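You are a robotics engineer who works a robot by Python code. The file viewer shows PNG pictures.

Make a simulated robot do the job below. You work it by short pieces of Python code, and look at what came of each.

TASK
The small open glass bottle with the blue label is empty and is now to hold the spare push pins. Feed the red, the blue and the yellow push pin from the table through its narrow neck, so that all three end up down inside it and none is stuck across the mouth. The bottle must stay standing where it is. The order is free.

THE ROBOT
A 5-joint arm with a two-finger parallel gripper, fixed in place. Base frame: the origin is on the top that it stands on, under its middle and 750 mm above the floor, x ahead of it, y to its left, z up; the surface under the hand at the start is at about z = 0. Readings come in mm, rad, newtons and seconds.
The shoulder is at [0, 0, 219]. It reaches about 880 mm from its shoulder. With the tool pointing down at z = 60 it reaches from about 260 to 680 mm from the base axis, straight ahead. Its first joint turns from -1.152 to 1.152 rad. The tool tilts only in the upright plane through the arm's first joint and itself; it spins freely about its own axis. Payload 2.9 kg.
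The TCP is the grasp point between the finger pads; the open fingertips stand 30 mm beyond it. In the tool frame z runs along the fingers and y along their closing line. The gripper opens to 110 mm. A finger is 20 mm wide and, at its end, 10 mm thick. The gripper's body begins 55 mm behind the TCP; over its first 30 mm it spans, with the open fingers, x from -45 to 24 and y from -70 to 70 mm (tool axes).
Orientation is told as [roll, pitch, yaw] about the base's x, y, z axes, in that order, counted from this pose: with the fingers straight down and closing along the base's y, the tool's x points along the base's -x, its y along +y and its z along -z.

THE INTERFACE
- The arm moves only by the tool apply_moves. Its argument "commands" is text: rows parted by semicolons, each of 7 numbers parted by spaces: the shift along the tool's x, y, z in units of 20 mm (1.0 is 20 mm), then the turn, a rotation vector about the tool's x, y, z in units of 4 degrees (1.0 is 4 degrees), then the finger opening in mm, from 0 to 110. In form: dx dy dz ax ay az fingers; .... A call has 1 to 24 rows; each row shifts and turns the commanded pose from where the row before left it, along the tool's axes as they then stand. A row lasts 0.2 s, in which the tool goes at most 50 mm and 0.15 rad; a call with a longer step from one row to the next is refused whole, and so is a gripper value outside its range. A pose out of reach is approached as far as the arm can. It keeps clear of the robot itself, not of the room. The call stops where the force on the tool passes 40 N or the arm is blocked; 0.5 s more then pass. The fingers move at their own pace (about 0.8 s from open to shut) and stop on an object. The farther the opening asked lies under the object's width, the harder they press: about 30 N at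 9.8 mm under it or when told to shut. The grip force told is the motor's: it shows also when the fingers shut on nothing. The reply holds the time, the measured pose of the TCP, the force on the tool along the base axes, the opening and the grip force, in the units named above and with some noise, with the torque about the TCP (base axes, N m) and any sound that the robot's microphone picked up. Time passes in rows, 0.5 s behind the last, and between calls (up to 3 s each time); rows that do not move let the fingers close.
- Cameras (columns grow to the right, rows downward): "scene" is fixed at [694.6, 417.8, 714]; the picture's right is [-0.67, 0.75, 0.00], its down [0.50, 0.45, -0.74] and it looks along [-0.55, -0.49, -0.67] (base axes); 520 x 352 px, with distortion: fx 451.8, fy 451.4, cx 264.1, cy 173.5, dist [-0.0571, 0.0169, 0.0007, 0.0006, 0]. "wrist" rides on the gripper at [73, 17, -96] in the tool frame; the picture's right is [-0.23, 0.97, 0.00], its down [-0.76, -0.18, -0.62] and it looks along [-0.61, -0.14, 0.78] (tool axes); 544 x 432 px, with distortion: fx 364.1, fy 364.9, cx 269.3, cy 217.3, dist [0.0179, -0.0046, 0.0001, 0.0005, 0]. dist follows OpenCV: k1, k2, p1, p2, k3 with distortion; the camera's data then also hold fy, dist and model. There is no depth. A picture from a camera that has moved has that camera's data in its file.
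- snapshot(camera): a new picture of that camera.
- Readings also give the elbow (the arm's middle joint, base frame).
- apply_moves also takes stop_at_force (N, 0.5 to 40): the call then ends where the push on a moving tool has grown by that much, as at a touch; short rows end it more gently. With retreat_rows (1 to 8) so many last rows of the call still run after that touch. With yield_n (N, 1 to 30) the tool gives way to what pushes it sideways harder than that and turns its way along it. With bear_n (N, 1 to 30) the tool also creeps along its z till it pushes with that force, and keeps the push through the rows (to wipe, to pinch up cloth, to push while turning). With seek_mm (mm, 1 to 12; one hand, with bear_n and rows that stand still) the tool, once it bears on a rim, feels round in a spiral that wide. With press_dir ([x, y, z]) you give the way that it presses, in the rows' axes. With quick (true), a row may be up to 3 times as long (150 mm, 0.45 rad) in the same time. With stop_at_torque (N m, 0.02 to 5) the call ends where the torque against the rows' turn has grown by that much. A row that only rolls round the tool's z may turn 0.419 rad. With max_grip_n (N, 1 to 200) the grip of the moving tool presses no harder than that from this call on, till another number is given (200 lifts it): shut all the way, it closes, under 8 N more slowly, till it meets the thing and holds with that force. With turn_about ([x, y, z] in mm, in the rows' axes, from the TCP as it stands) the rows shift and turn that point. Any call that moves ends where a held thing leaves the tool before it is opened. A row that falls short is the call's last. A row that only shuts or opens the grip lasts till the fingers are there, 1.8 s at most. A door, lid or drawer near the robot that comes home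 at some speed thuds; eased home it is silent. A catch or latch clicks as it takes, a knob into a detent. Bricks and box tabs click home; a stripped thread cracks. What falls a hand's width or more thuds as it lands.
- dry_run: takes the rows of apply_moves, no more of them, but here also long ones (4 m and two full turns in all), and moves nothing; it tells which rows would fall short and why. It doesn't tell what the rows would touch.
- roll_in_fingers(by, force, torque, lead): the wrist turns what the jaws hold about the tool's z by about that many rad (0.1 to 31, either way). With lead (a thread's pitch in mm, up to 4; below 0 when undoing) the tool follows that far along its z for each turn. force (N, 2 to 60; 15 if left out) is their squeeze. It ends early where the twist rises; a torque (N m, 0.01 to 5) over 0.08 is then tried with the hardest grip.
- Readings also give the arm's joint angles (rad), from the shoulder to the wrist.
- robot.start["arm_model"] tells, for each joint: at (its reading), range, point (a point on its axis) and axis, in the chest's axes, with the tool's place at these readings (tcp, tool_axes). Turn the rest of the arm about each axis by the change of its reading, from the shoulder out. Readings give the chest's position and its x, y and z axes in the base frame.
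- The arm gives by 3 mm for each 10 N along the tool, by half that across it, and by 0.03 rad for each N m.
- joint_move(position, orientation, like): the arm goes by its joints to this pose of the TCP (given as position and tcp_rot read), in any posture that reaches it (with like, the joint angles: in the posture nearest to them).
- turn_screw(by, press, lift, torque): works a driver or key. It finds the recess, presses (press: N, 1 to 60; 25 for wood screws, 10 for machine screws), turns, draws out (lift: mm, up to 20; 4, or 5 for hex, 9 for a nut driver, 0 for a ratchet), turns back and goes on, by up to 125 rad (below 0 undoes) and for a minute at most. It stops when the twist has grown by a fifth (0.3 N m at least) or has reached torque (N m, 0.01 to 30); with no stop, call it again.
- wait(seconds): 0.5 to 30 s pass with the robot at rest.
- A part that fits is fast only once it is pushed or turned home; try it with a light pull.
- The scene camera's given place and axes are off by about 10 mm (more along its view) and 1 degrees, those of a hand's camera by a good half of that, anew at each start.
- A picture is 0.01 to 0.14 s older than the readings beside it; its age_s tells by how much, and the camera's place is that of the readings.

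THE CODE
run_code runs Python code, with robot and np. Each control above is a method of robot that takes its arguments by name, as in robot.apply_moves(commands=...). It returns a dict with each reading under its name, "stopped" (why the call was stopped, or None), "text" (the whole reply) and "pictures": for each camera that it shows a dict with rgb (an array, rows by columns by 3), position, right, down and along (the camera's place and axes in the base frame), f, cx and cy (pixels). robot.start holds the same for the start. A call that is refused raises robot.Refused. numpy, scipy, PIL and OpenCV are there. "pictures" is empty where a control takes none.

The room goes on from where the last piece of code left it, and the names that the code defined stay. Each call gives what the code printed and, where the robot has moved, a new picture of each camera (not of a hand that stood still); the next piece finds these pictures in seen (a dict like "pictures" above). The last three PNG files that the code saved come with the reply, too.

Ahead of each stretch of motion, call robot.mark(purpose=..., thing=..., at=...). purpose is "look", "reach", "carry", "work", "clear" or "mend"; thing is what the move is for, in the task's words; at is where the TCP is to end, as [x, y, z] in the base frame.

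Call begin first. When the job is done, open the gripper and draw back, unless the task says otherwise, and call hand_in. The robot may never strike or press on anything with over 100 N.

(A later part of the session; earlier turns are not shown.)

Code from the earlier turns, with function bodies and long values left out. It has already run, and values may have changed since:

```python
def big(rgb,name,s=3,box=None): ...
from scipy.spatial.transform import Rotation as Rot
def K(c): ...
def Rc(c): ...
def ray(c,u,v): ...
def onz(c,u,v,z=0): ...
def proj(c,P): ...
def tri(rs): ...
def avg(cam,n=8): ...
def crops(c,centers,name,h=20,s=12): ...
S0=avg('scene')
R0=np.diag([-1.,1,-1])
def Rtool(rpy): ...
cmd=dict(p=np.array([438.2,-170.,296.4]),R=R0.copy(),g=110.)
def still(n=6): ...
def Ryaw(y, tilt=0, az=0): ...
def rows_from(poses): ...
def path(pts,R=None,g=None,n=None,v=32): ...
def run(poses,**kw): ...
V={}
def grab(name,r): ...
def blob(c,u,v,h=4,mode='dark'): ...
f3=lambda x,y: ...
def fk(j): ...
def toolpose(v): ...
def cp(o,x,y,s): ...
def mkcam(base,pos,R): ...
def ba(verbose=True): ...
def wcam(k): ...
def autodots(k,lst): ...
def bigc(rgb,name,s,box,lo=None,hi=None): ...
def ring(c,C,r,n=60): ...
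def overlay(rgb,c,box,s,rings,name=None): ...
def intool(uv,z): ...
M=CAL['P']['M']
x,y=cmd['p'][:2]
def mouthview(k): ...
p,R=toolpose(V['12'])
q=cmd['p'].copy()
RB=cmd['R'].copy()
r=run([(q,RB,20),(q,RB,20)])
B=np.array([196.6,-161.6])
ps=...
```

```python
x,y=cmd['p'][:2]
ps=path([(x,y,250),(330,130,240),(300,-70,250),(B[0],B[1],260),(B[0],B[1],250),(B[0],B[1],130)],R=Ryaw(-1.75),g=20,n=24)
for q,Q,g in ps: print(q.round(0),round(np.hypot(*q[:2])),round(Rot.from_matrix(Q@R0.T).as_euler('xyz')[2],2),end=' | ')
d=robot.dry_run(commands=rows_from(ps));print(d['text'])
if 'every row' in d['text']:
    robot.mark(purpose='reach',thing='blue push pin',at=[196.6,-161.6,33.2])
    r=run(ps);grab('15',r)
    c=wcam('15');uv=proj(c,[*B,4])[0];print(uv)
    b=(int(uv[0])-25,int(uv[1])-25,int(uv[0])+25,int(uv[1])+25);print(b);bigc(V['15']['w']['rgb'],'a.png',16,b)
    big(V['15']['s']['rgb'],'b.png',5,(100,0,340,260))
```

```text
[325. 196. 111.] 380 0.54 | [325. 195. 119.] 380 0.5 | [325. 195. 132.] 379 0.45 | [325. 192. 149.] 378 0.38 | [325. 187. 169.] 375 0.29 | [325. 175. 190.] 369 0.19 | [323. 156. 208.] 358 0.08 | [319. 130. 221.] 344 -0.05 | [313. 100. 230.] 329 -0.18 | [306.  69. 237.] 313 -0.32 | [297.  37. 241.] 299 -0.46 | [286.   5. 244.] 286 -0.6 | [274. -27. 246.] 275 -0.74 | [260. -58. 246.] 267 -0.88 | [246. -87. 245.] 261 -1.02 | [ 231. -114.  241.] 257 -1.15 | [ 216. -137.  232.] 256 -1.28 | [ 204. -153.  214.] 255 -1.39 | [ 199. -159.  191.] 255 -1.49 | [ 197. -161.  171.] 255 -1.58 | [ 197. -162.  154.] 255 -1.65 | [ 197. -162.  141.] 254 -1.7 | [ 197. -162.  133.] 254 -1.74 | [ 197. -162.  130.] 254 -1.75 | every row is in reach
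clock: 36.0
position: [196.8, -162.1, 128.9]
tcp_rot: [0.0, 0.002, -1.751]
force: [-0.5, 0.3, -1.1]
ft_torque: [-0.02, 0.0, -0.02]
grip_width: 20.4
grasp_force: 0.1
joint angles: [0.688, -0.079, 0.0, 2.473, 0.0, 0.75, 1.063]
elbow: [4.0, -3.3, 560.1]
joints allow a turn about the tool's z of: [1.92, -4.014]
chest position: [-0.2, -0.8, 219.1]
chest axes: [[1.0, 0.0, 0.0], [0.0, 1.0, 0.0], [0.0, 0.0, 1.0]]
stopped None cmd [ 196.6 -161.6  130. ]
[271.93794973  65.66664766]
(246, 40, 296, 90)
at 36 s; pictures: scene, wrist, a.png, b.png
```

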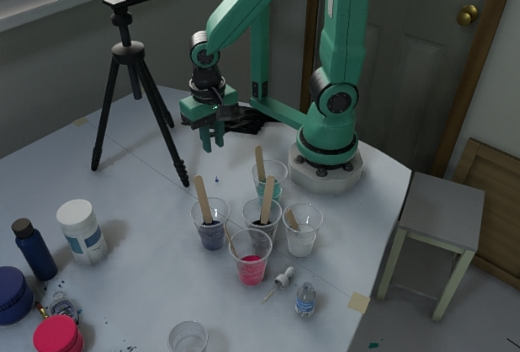

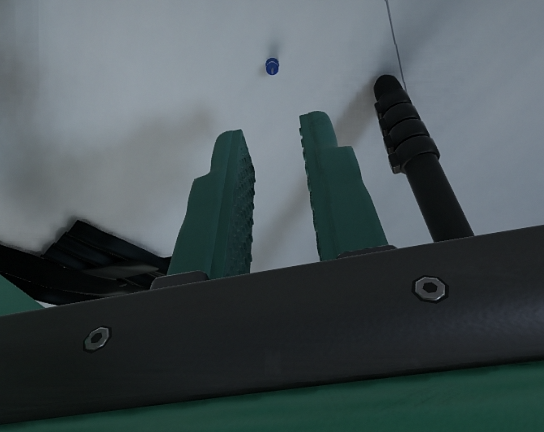

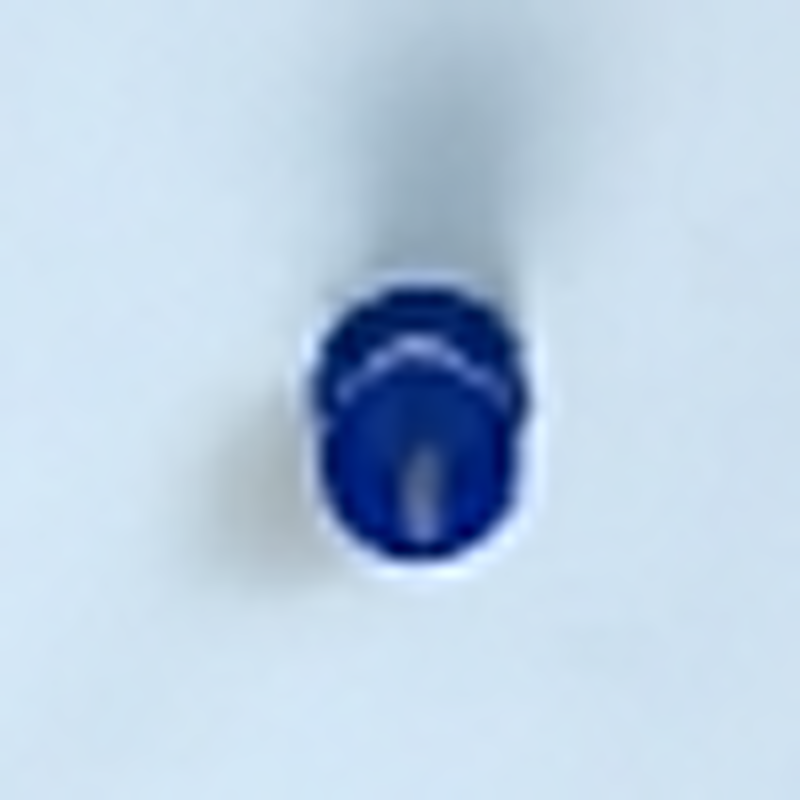

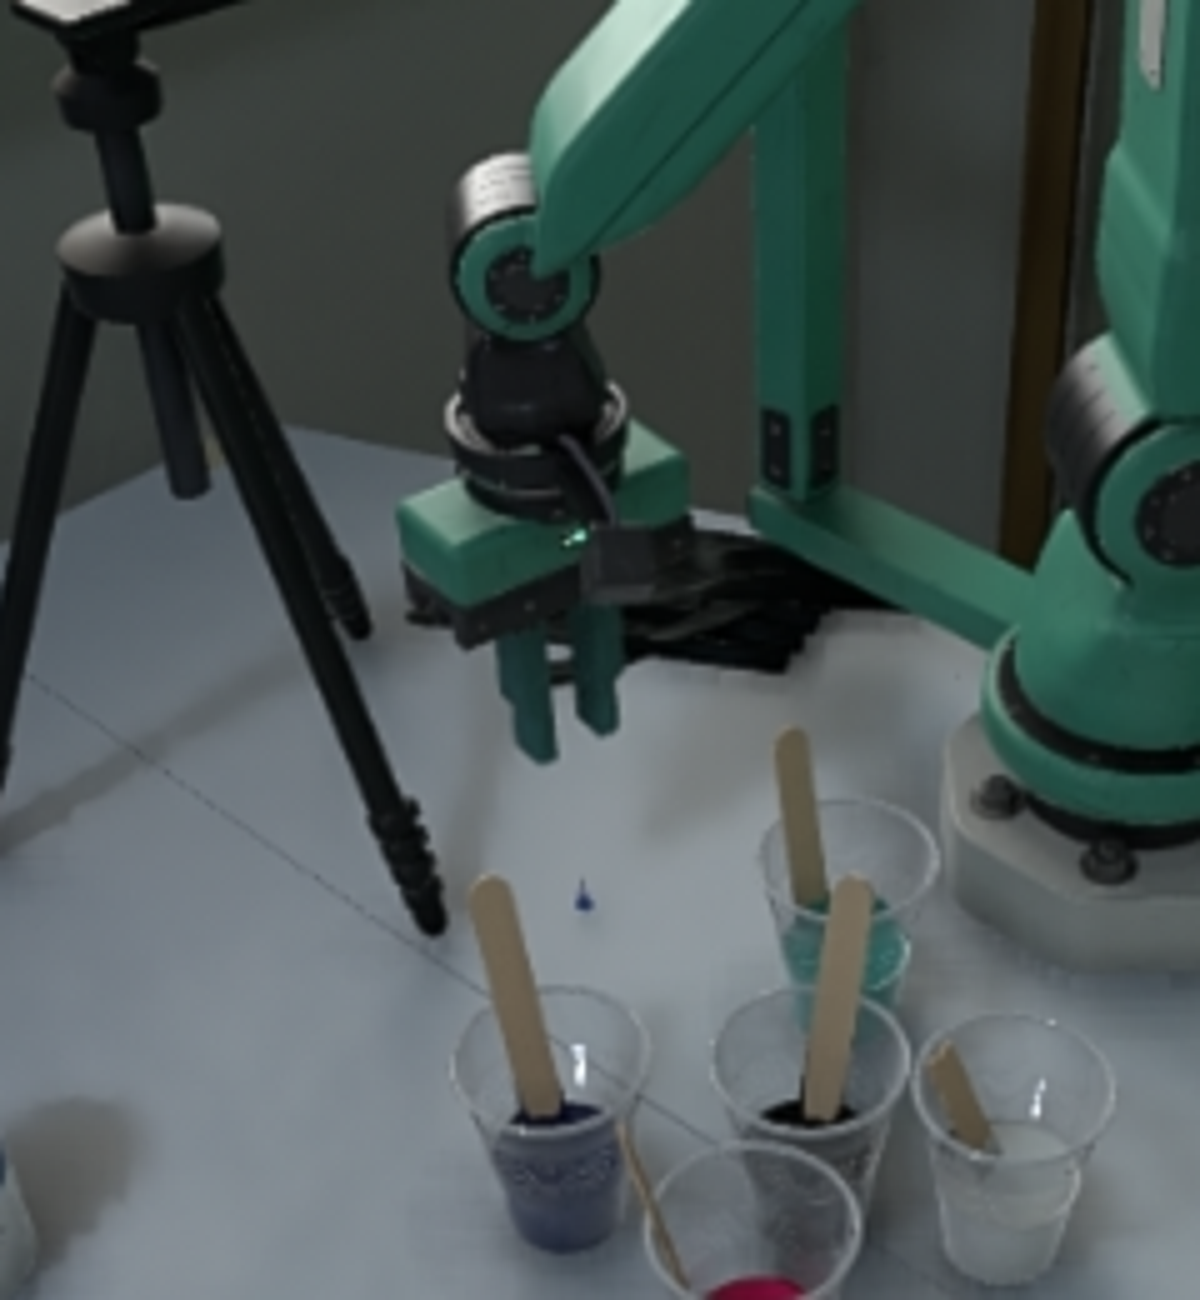

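```python
c=wcam('15');p,R=toolpose(V['15'])
Bp=onz(c,*cp((246,40),421,463,16),8.2);print(Bp,p,'leg foot',onz(c,386,84,5))
q=np.array([Bp[0],Bp[1],33.2])
robot.mark(purpose='reach',thing='blue push pin',at=[float(x) for x in q.round(1)])
r=run(path([(q[0],q[1],90),q],v=22));grab('16',r)
bigc(V['16']['w']['rgb'],'a.png',12,(225,90,335,200));
```

```text
[ 196.39217124 -161.77957642    8.2       ] [ 196.67828285 -161.96086897  128.77218454] leg foot [ 255.22391295 -198.97454083    5.        ]
clock: 37.8
position: [195.0, -159.7, 33.4]
tcp_rot: [0.0, 0.002, -1.749]
force: [-0.2, 0.9, 0.3]
ft_torque: [-0.01, -0.02, 0.01]
grip_width: 20.4
grasp_force: 0.1
joint angles: [0.686, 0.232, 0.0, 2.548, 0.0, 0.363, 1.063]
elbow: [82.7, -69.4, 542.2]
joints allow a turn about the tool's z of: [1.92, -4.014]
chest position: [-0.2, -0.8, 219.1]
chest axes: [[1.0, 0.0, 0.0], [0.0, 1.0, 0.0], [0.0, 0.0, 1.0]]
stopped None cmd [ 196.4 -161.8   33.2]
at 38 s; pictures: scene, wrist, a.png
```

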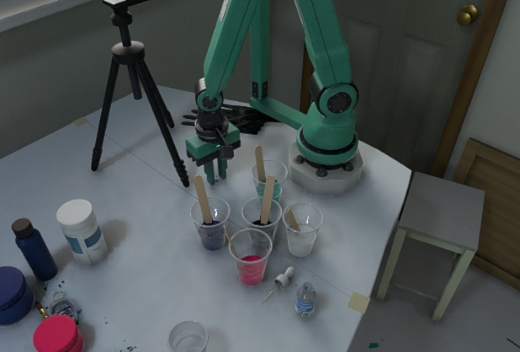

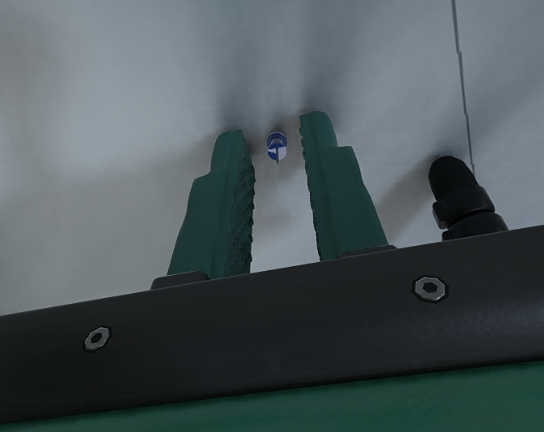

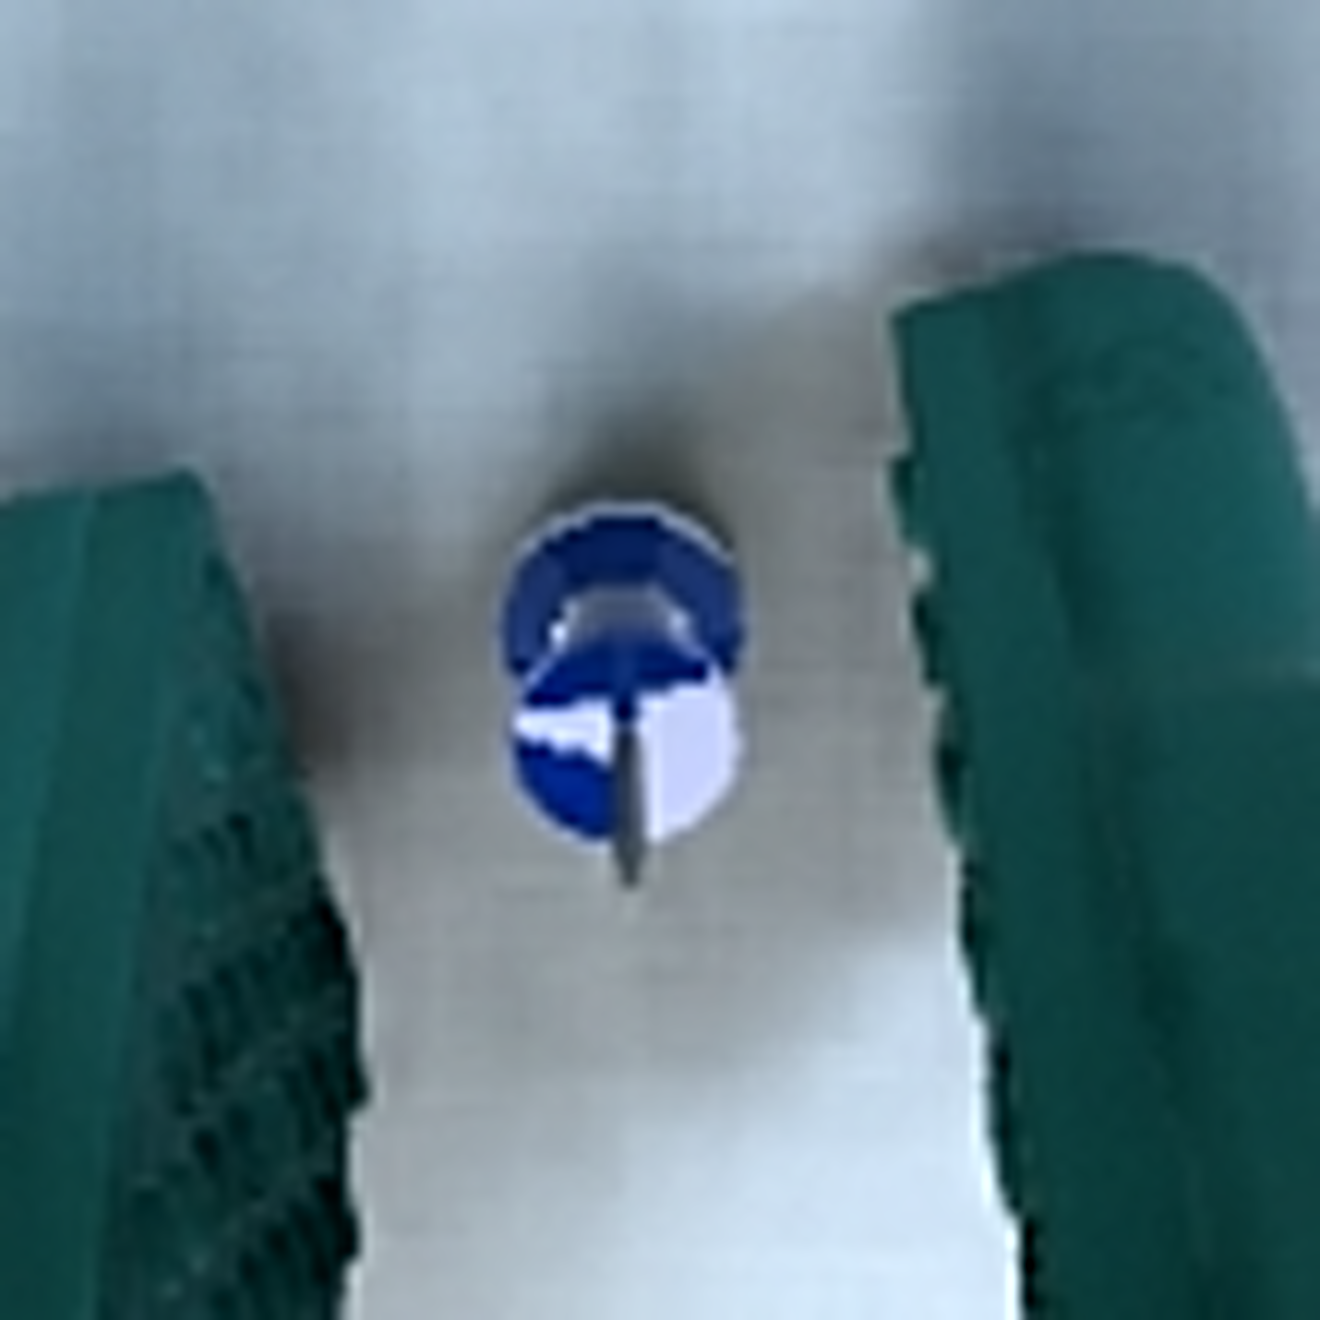

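```python
p,R=toolpose(V['16']);pt=intool(cp((225,90),627,735,12),p[2]-8.2);print(p,pt)
q=cmd['p'].copy();RY=cmd['R'].copy()
robot.mark(purpose='reach',thing='blue push pin',at=[196,-161,33.2])
r=run([(q,RY,0),(q,RY,0)]);grab('17',r)
bigc(V['17']['w']['rgb'],'a.png',12,(225,90,335,200));
```

```text
[ 195.76346626 -160.56432951   33.16375329] [-1.12475361e-02  4.93898646e-01  2.49637533e+01]
clock: 39.4
position: [194.9, -159.6, 33.4]
tcp_rot: [0.0, 0.002, -1.749]
force: [-0.6, 0.5, 0.4]
mean force: [0.09, 0.02, 0.05]
ft_torque: [0.02, -0.02, 0.03]
grip_width: 6.0
grasp_force: 24.5
joint angles: [0.686, 0.232, 0.0, 2.55, 0.0, 0.363, 1.063]
elbow: [82.7, -69.4, 542.2]
joints allow a turn about the tool's z of: [1.92, -4.014]
chest position: [-0.2, -0.8, 219.1]
chest axes: [[1.0, 0.0, 0.0], [0.0, 1.0, 0.0], [0.0, 0.0, 1.0]]
stopped None cmd [ 196.4 -161.8   33.2]
at 39 s; pictures: scene, wrist, a.png
```

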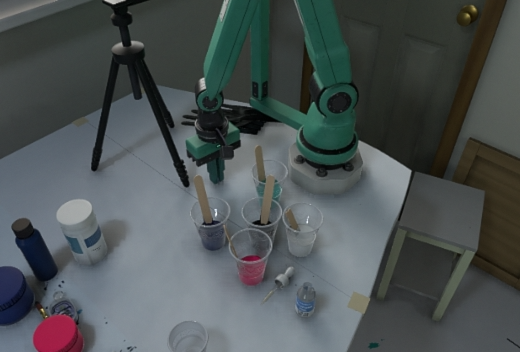

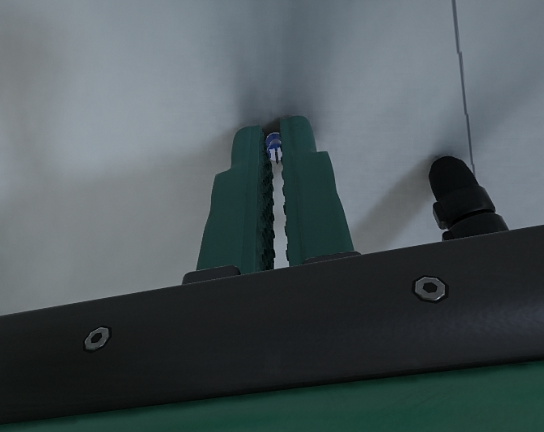

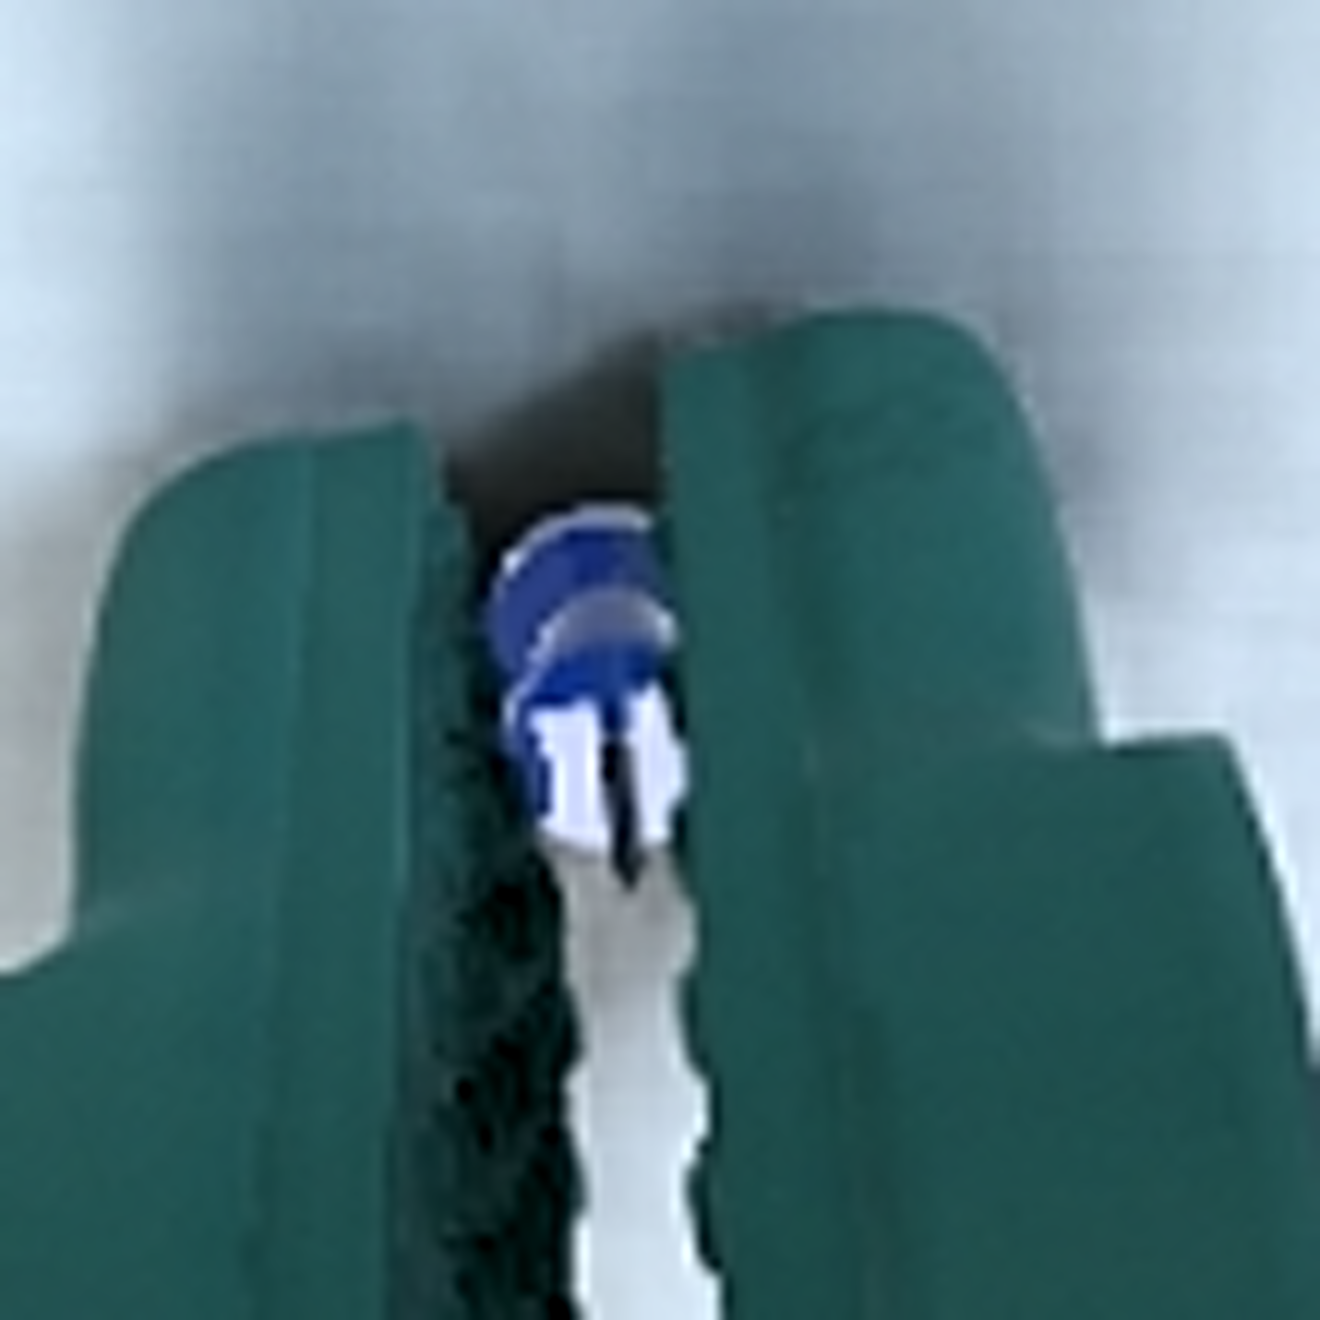

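```python
x,y=cmd['p'][:2]
ps=path([(x,y,240),(x,y,270),(300,-70,250),(330,130,240),(326,196,250),(326,196,122)],R=Ryaw(0.55),g=0,n=24)
for q,Q,g in ps: print(q.round(0),round(Rot.from_matrix(Q@R0.T).as_euler('xyz')[2],2),end=' | ')
d=robot.dry_run(commands=rows_from(ps));print(d['text'])
if 'every row' in d['text']:
    robot.mark(purpose='carry',thing='blue push pin',at=[326,196,108])
    r=run(ps);grab('18',r);mouthview('18')
```

```text
[ 196. -162.   36.] -1.74 | [ 196. -162.   45.] -1.7 | [ 196. -162.   60.] -1.65 | [ 197. -162.   79.] -1.58 | [ 197. -161.  103.] -1.49 | [ 198. -160.  130.] -1.39 | [ 200. -157.  160.] -1.28 | [ 207. -150.  192.] -1.15 | [ 219. -133.  220.] -1.02 | [ 236. -105.  236.] -0.88 | [254. -72. 244.] -0.74 | [270. -37. 246.] -0.6 | [284.  -1. 245.] -0.46 | [296.  35. 243.] -0.32 | [306.  70. 238.] -0.18 | [314. 104. 232.] -0.05 | [320. 135. 222.] 0.08 | [324. 162. 208.] 0.19 | [326. 181. 189.] 0.29 | [326. 191. 167.] 0.38 | [326. 194. 149.] 0.45 | [326. 196. 134.] 0.5 | [326. 196. 125.] 0.54 | [326. 196. 122.] 0.55 | every row is in reach
clock: 44.7
position: [325.5, 196.4, 122.0]
tcp_rot: [0.0, 0.001, 0.552]
force: [0.5, 0.3, 0.5]
ft_torque: [0.03, 0.02, -0.05]
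grip_width: 6.0
grasp_force: 24.2
joint angles: [-0.541, 0.264, 0.0, 2.079, 0.0, 0.801, -0.01]
elbow: [99.8, 61.7, 541.1]
joints allow a turn about the tool's z of: [2.967, -2.967]
chest position: [-0.2, -0.8, 219.1]
chest axes: [[1.0, 0.0, 0.0], [0.0, 1.0, 0.0], [0.0, 0.0, 1.0]]
stopped None cmd [326. 196. 122.]
tcp [326.79 196.84 121.68] mouth in tool [ 1.02 -0.35 44.92]
at 45 s; pictures: scene, wrist, b.png, c.png
```

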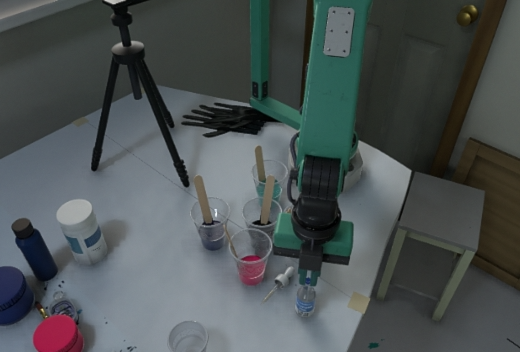

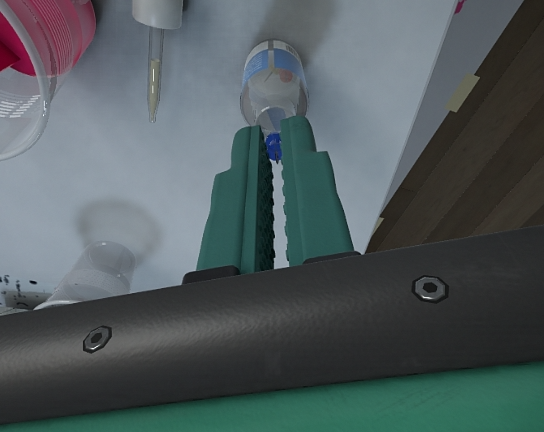

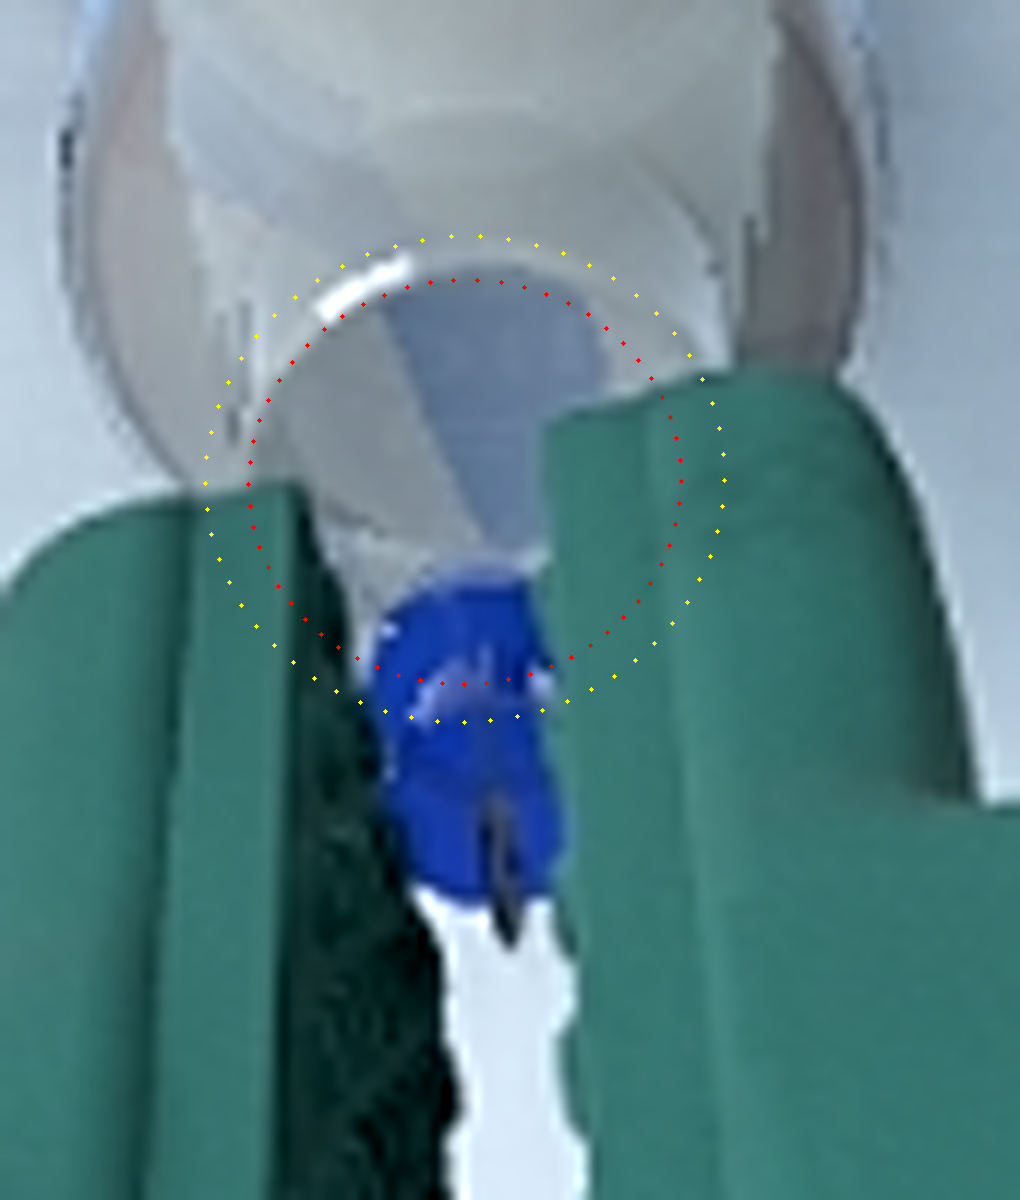

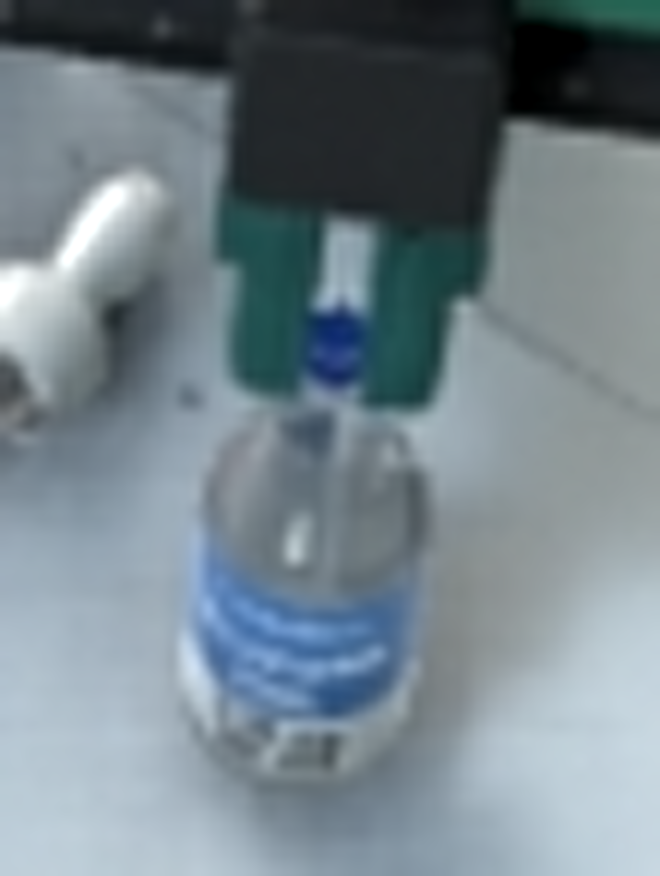

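```python
p,R=toolpose(V['18']);q=cmd['p']+R@np.array([1.1,0,13.9])
robot.mark(purpose='carry',thing='blue push pin',at=[326,196,108])
r=run(path([q],n=4),stop_at_force=3);grab('19',r);mouthview('19')
```

```text
clock: 46.0
position: [325.3, 196.1, 107.7]
tcp_rot: [-0.002, -0.001, 0.549]
force: [0.9, 0.3, 0.8]
ft_torque: [-0.02, 0.01, -0.03]
grip_width: 6.0
grasp_force: 24.6
joint angles: [-0.543, 0.291, 0.0, 2.094, 0.0, 0.757, -0.007]
elbow: [106.4, 66.1, 533.3]
joints allow a turn about the tool's z of: [2.967, -2.967]
chest position: [-0.2, -0.8, 219.1]
chest axes: [[1.0, 0.0, 0.0], [0.0, 1.0, 0.0], [0.0, 0.0, 1.0]]
stopped None cmd [325.1 195.4 108.1]
tcp [325.57 195.68 107.66] mouth in tool [-0.59  0.   30.89]
at 46 s; pictures: scene, wrist, b.png, c.png
```

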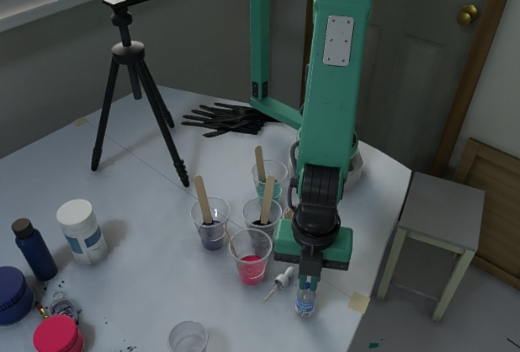

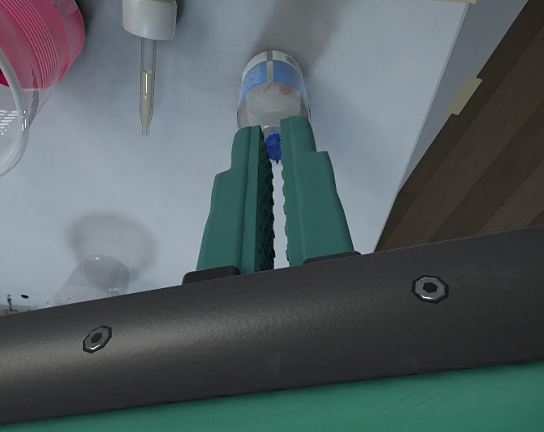

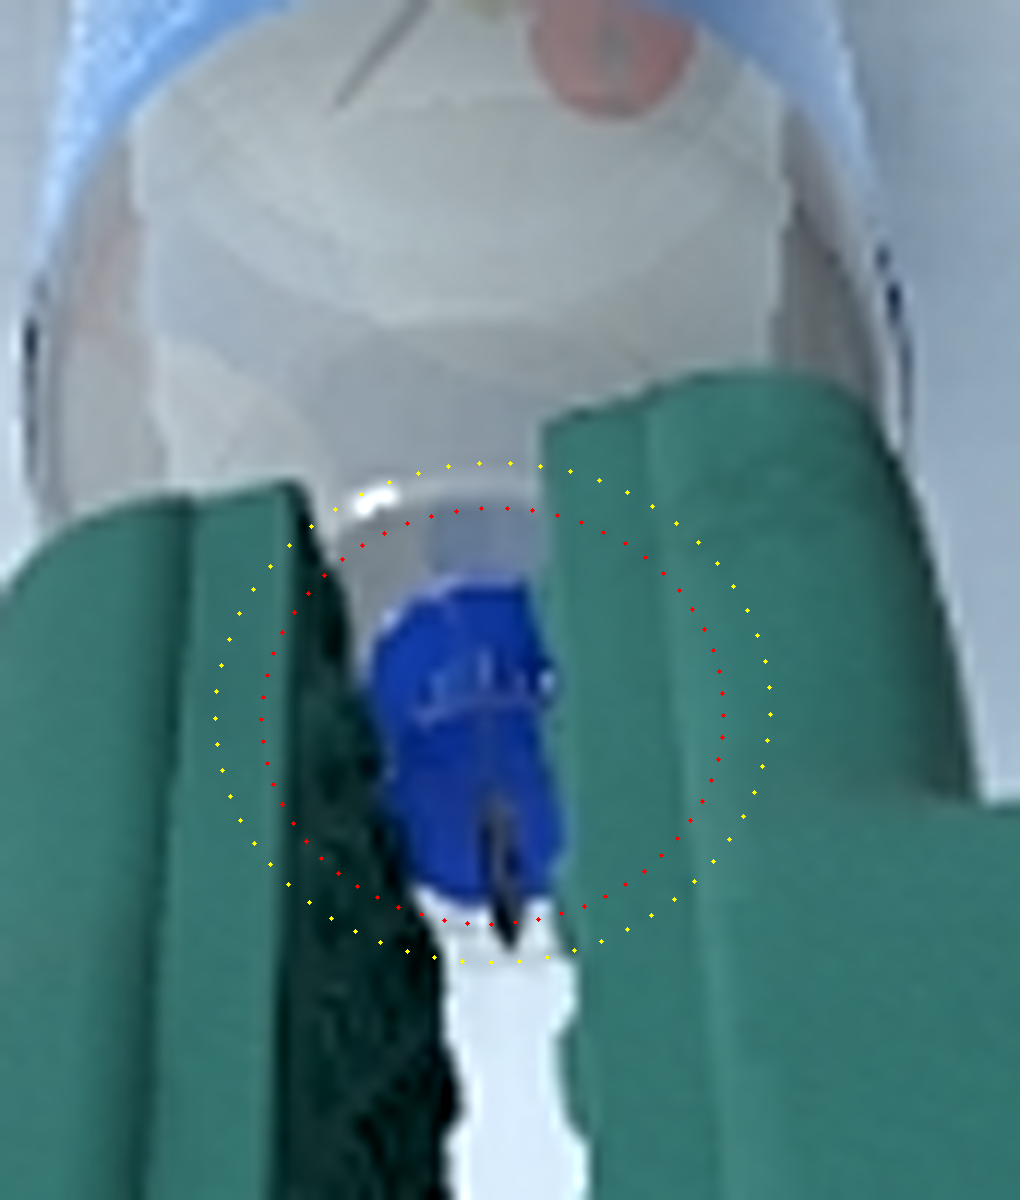

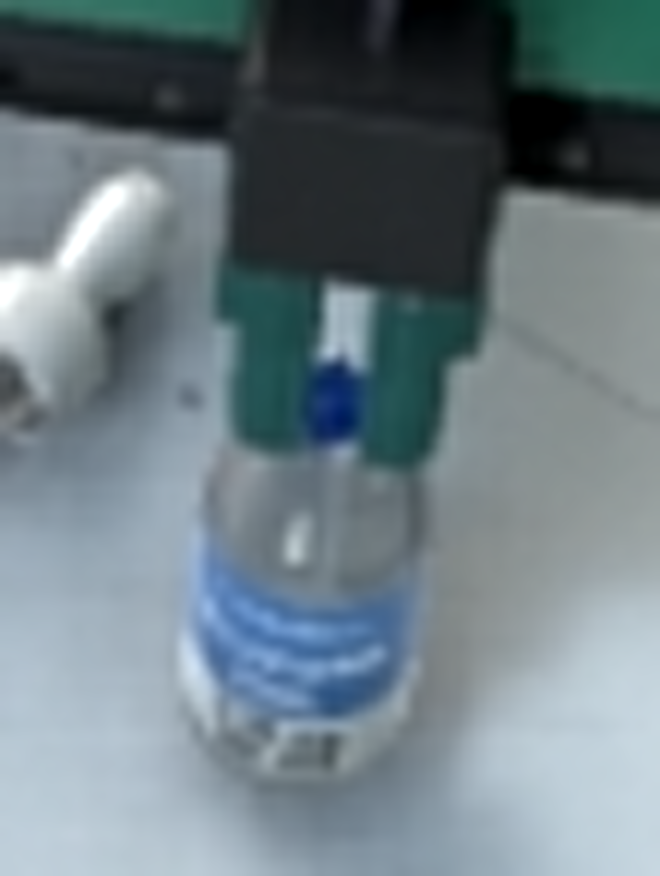

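```python
robot.mark(purpose='clear',thing='blue push pin',at=[326,196,108])
q=cmd['p'].copy();RB=cmd['R'].copy()
r=run([(q,RB,20),(q,RB,20)]);grab('20',r)
bigc(V['20']['w']['rgb'],'a.png',10,(220,40,330,190));
```

```text
clock: 46.8
position: [325.2, 196.0, 107.3]
tcp_rot: [-0.002, -0.001, 0.549]
force: [0.8, 0.5, 0.5]
mean force: [-0.07, 0.0, 0.08]
ft_torque: [0.0, -0.01, 0.02]
grip_width: 20.3
grasp_force: 0.0
joint angles: [-0.543, 0.291, 0.0, 2.096, 0.0, 0.756, -0.007]
elbow: [106.4, 66.1, 533.3]
joints allow a turn about the tool's z of: [2.967, -2.967]
chest position: [-0.2, -0.8, 219.1]
chest axes: [[1.0, 0.0, 0.0], [0.0, 1.0, 0.0], [0.0, 0.0, 1.0]]
stopped None cmd [325.1 195.4 108.1]
at 47 s; pictures: scene, wrist, a.png
```

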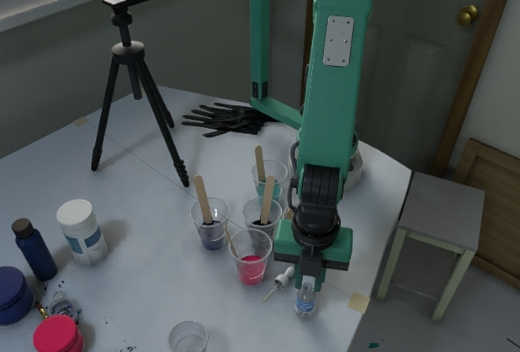

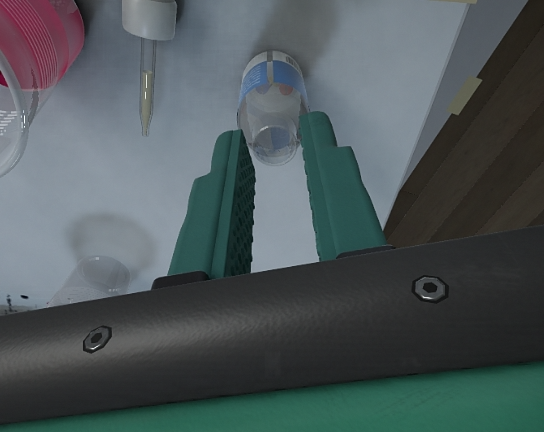

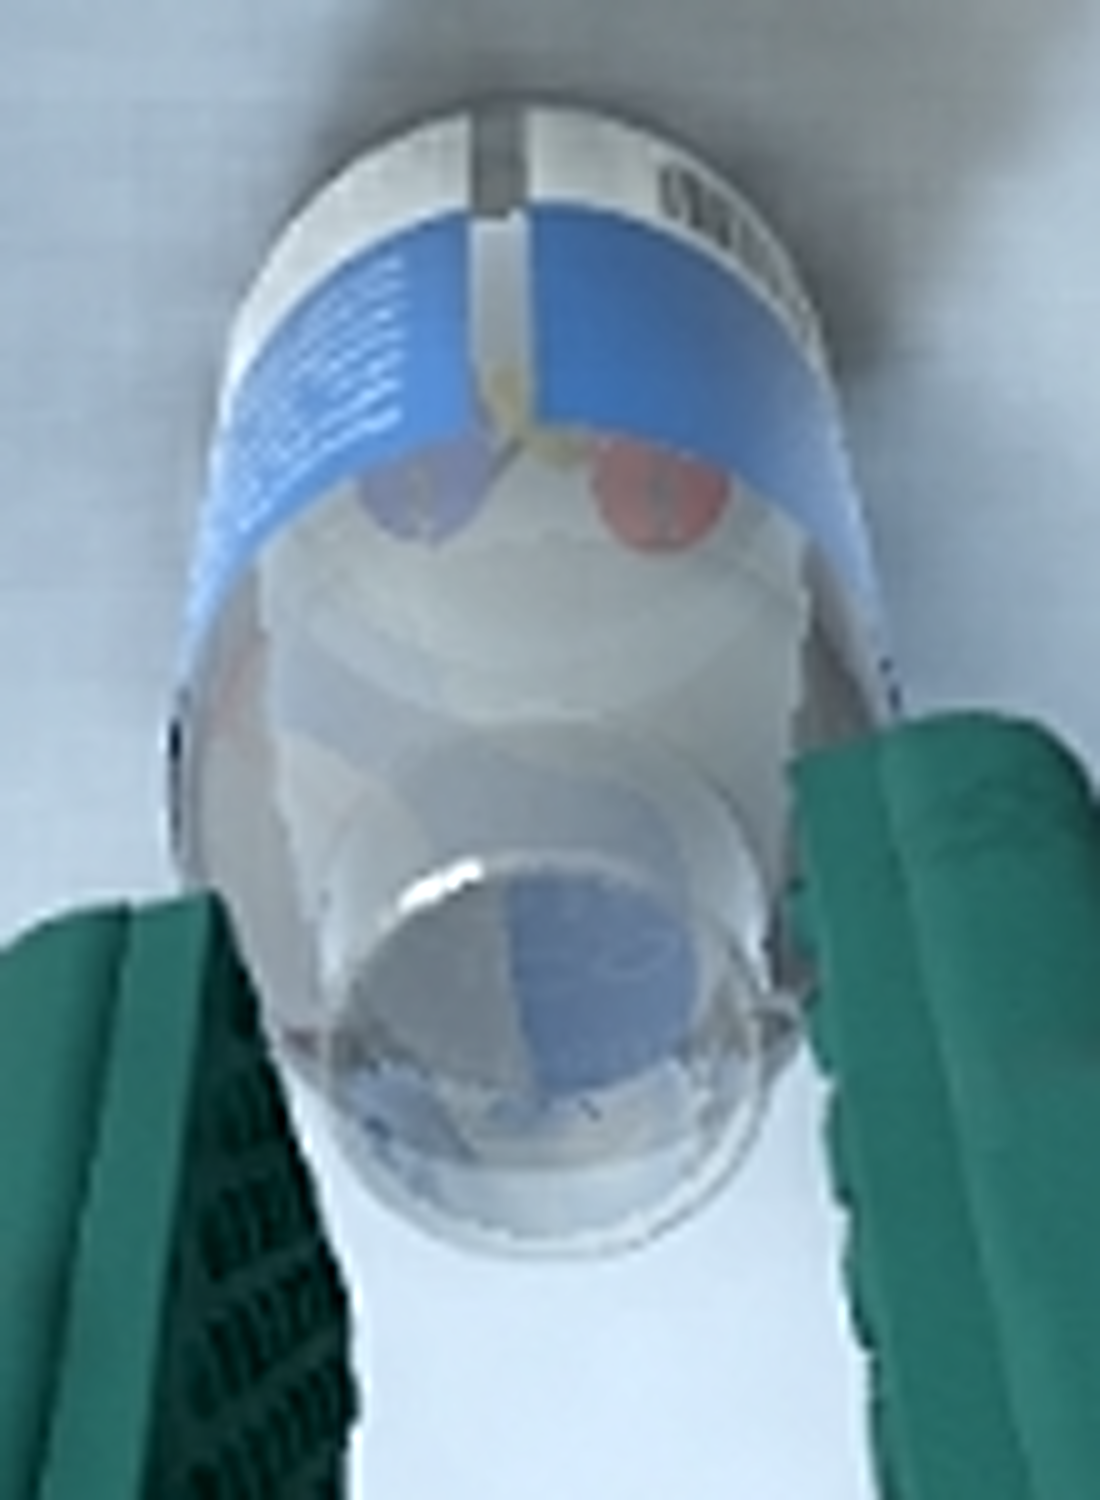

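```python
x,y=cmd['p'][:2]
robot.mark(purpose='clear',thing='small glass bottle',at=[325,195.5,235])
ps=path([(x,y,235)],n=7)
ps=[(q,Q,20 if q[2]<125 else 80) for q,Q,g in ps]
r=run(ps);grab('21',r)
big(np.hstack([S0['rgb'],V['21']['s']['rgb']]),'a.png',1.8)
bigc(V['21']['w']['rgb'],'b.png',10,(225,0,315,80));
```

```text
clock: 48.7
position: [325.8, 197.4, 234.2]
tcp_rot: [-0.002, -0.001, 0.549]
force: [-0.7, 0.1, -0.2]
ft_torque: [0.02, -0.02, 0.0]
grip_width: 79.8
grasp_force: 0.1
joint angles: [-0.545, 0.096, 0.0, 1.916, 0.0, 1.129, -0.005]
elbow: [52.1, 33.3, 555.4]
joints allow a turn about the tool's z of: [2.967, -2.967]
chest position: [-0.2, -0.8, 219.1]
chest axes: [[1.0, 0.0, 0.0], [0.0, 1.0, 0.0], [0.0, 0.0, 1.0]]
stopped None cmd [325.1 195.4 235. ]
at 49 s; pictures: scene, wrist, a.png, b.png
```

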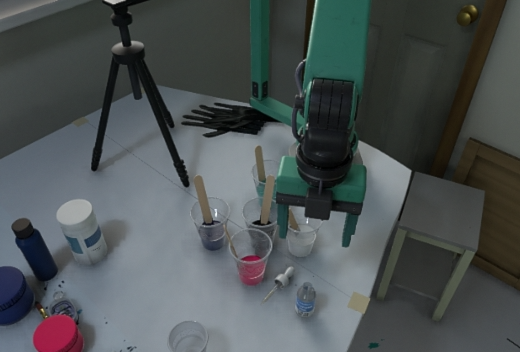

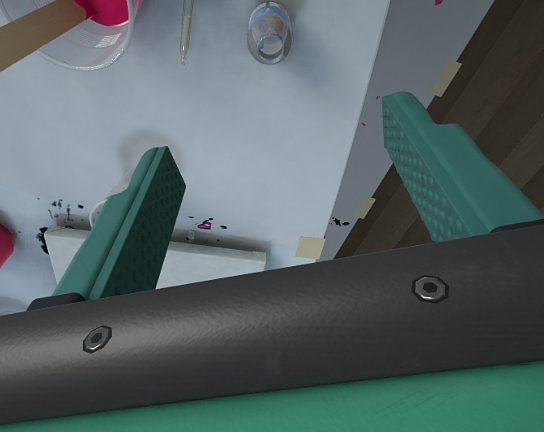

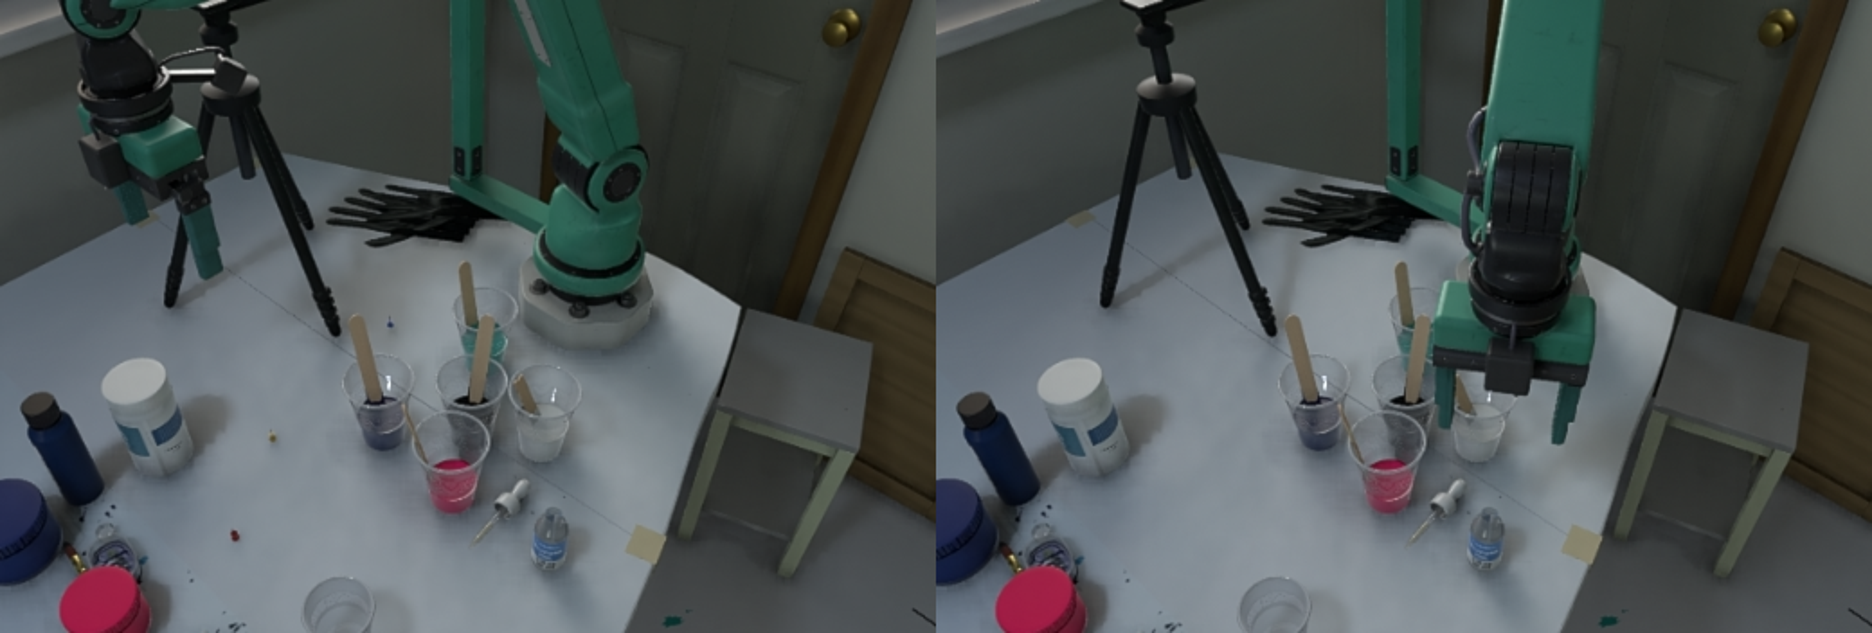

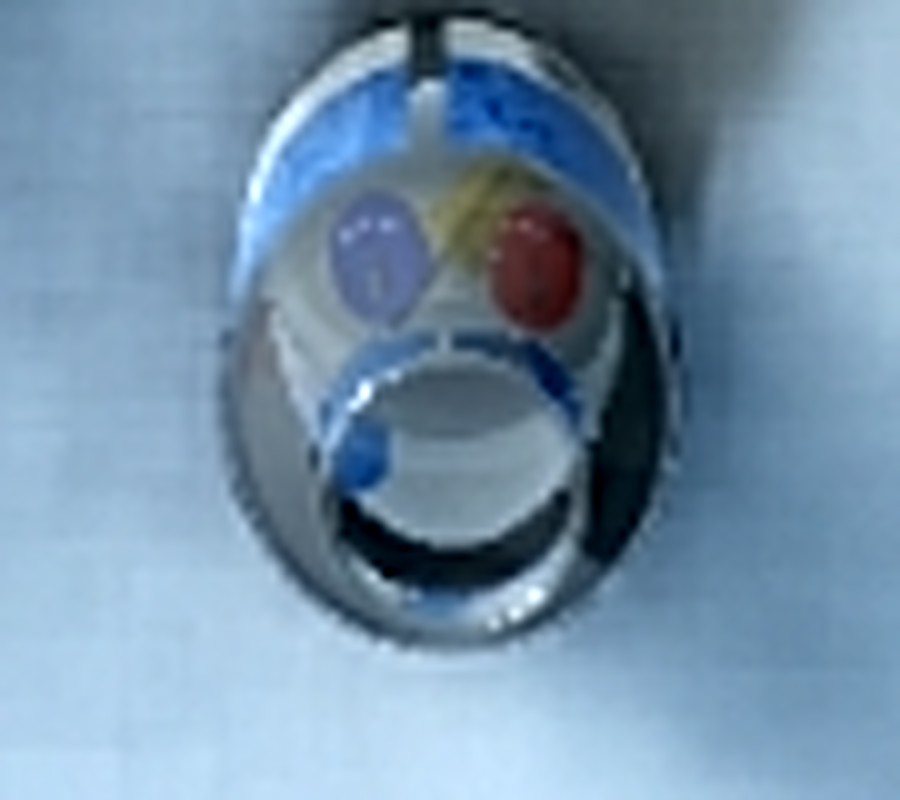

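Request:
hand_in()

```text
Handed in.
```

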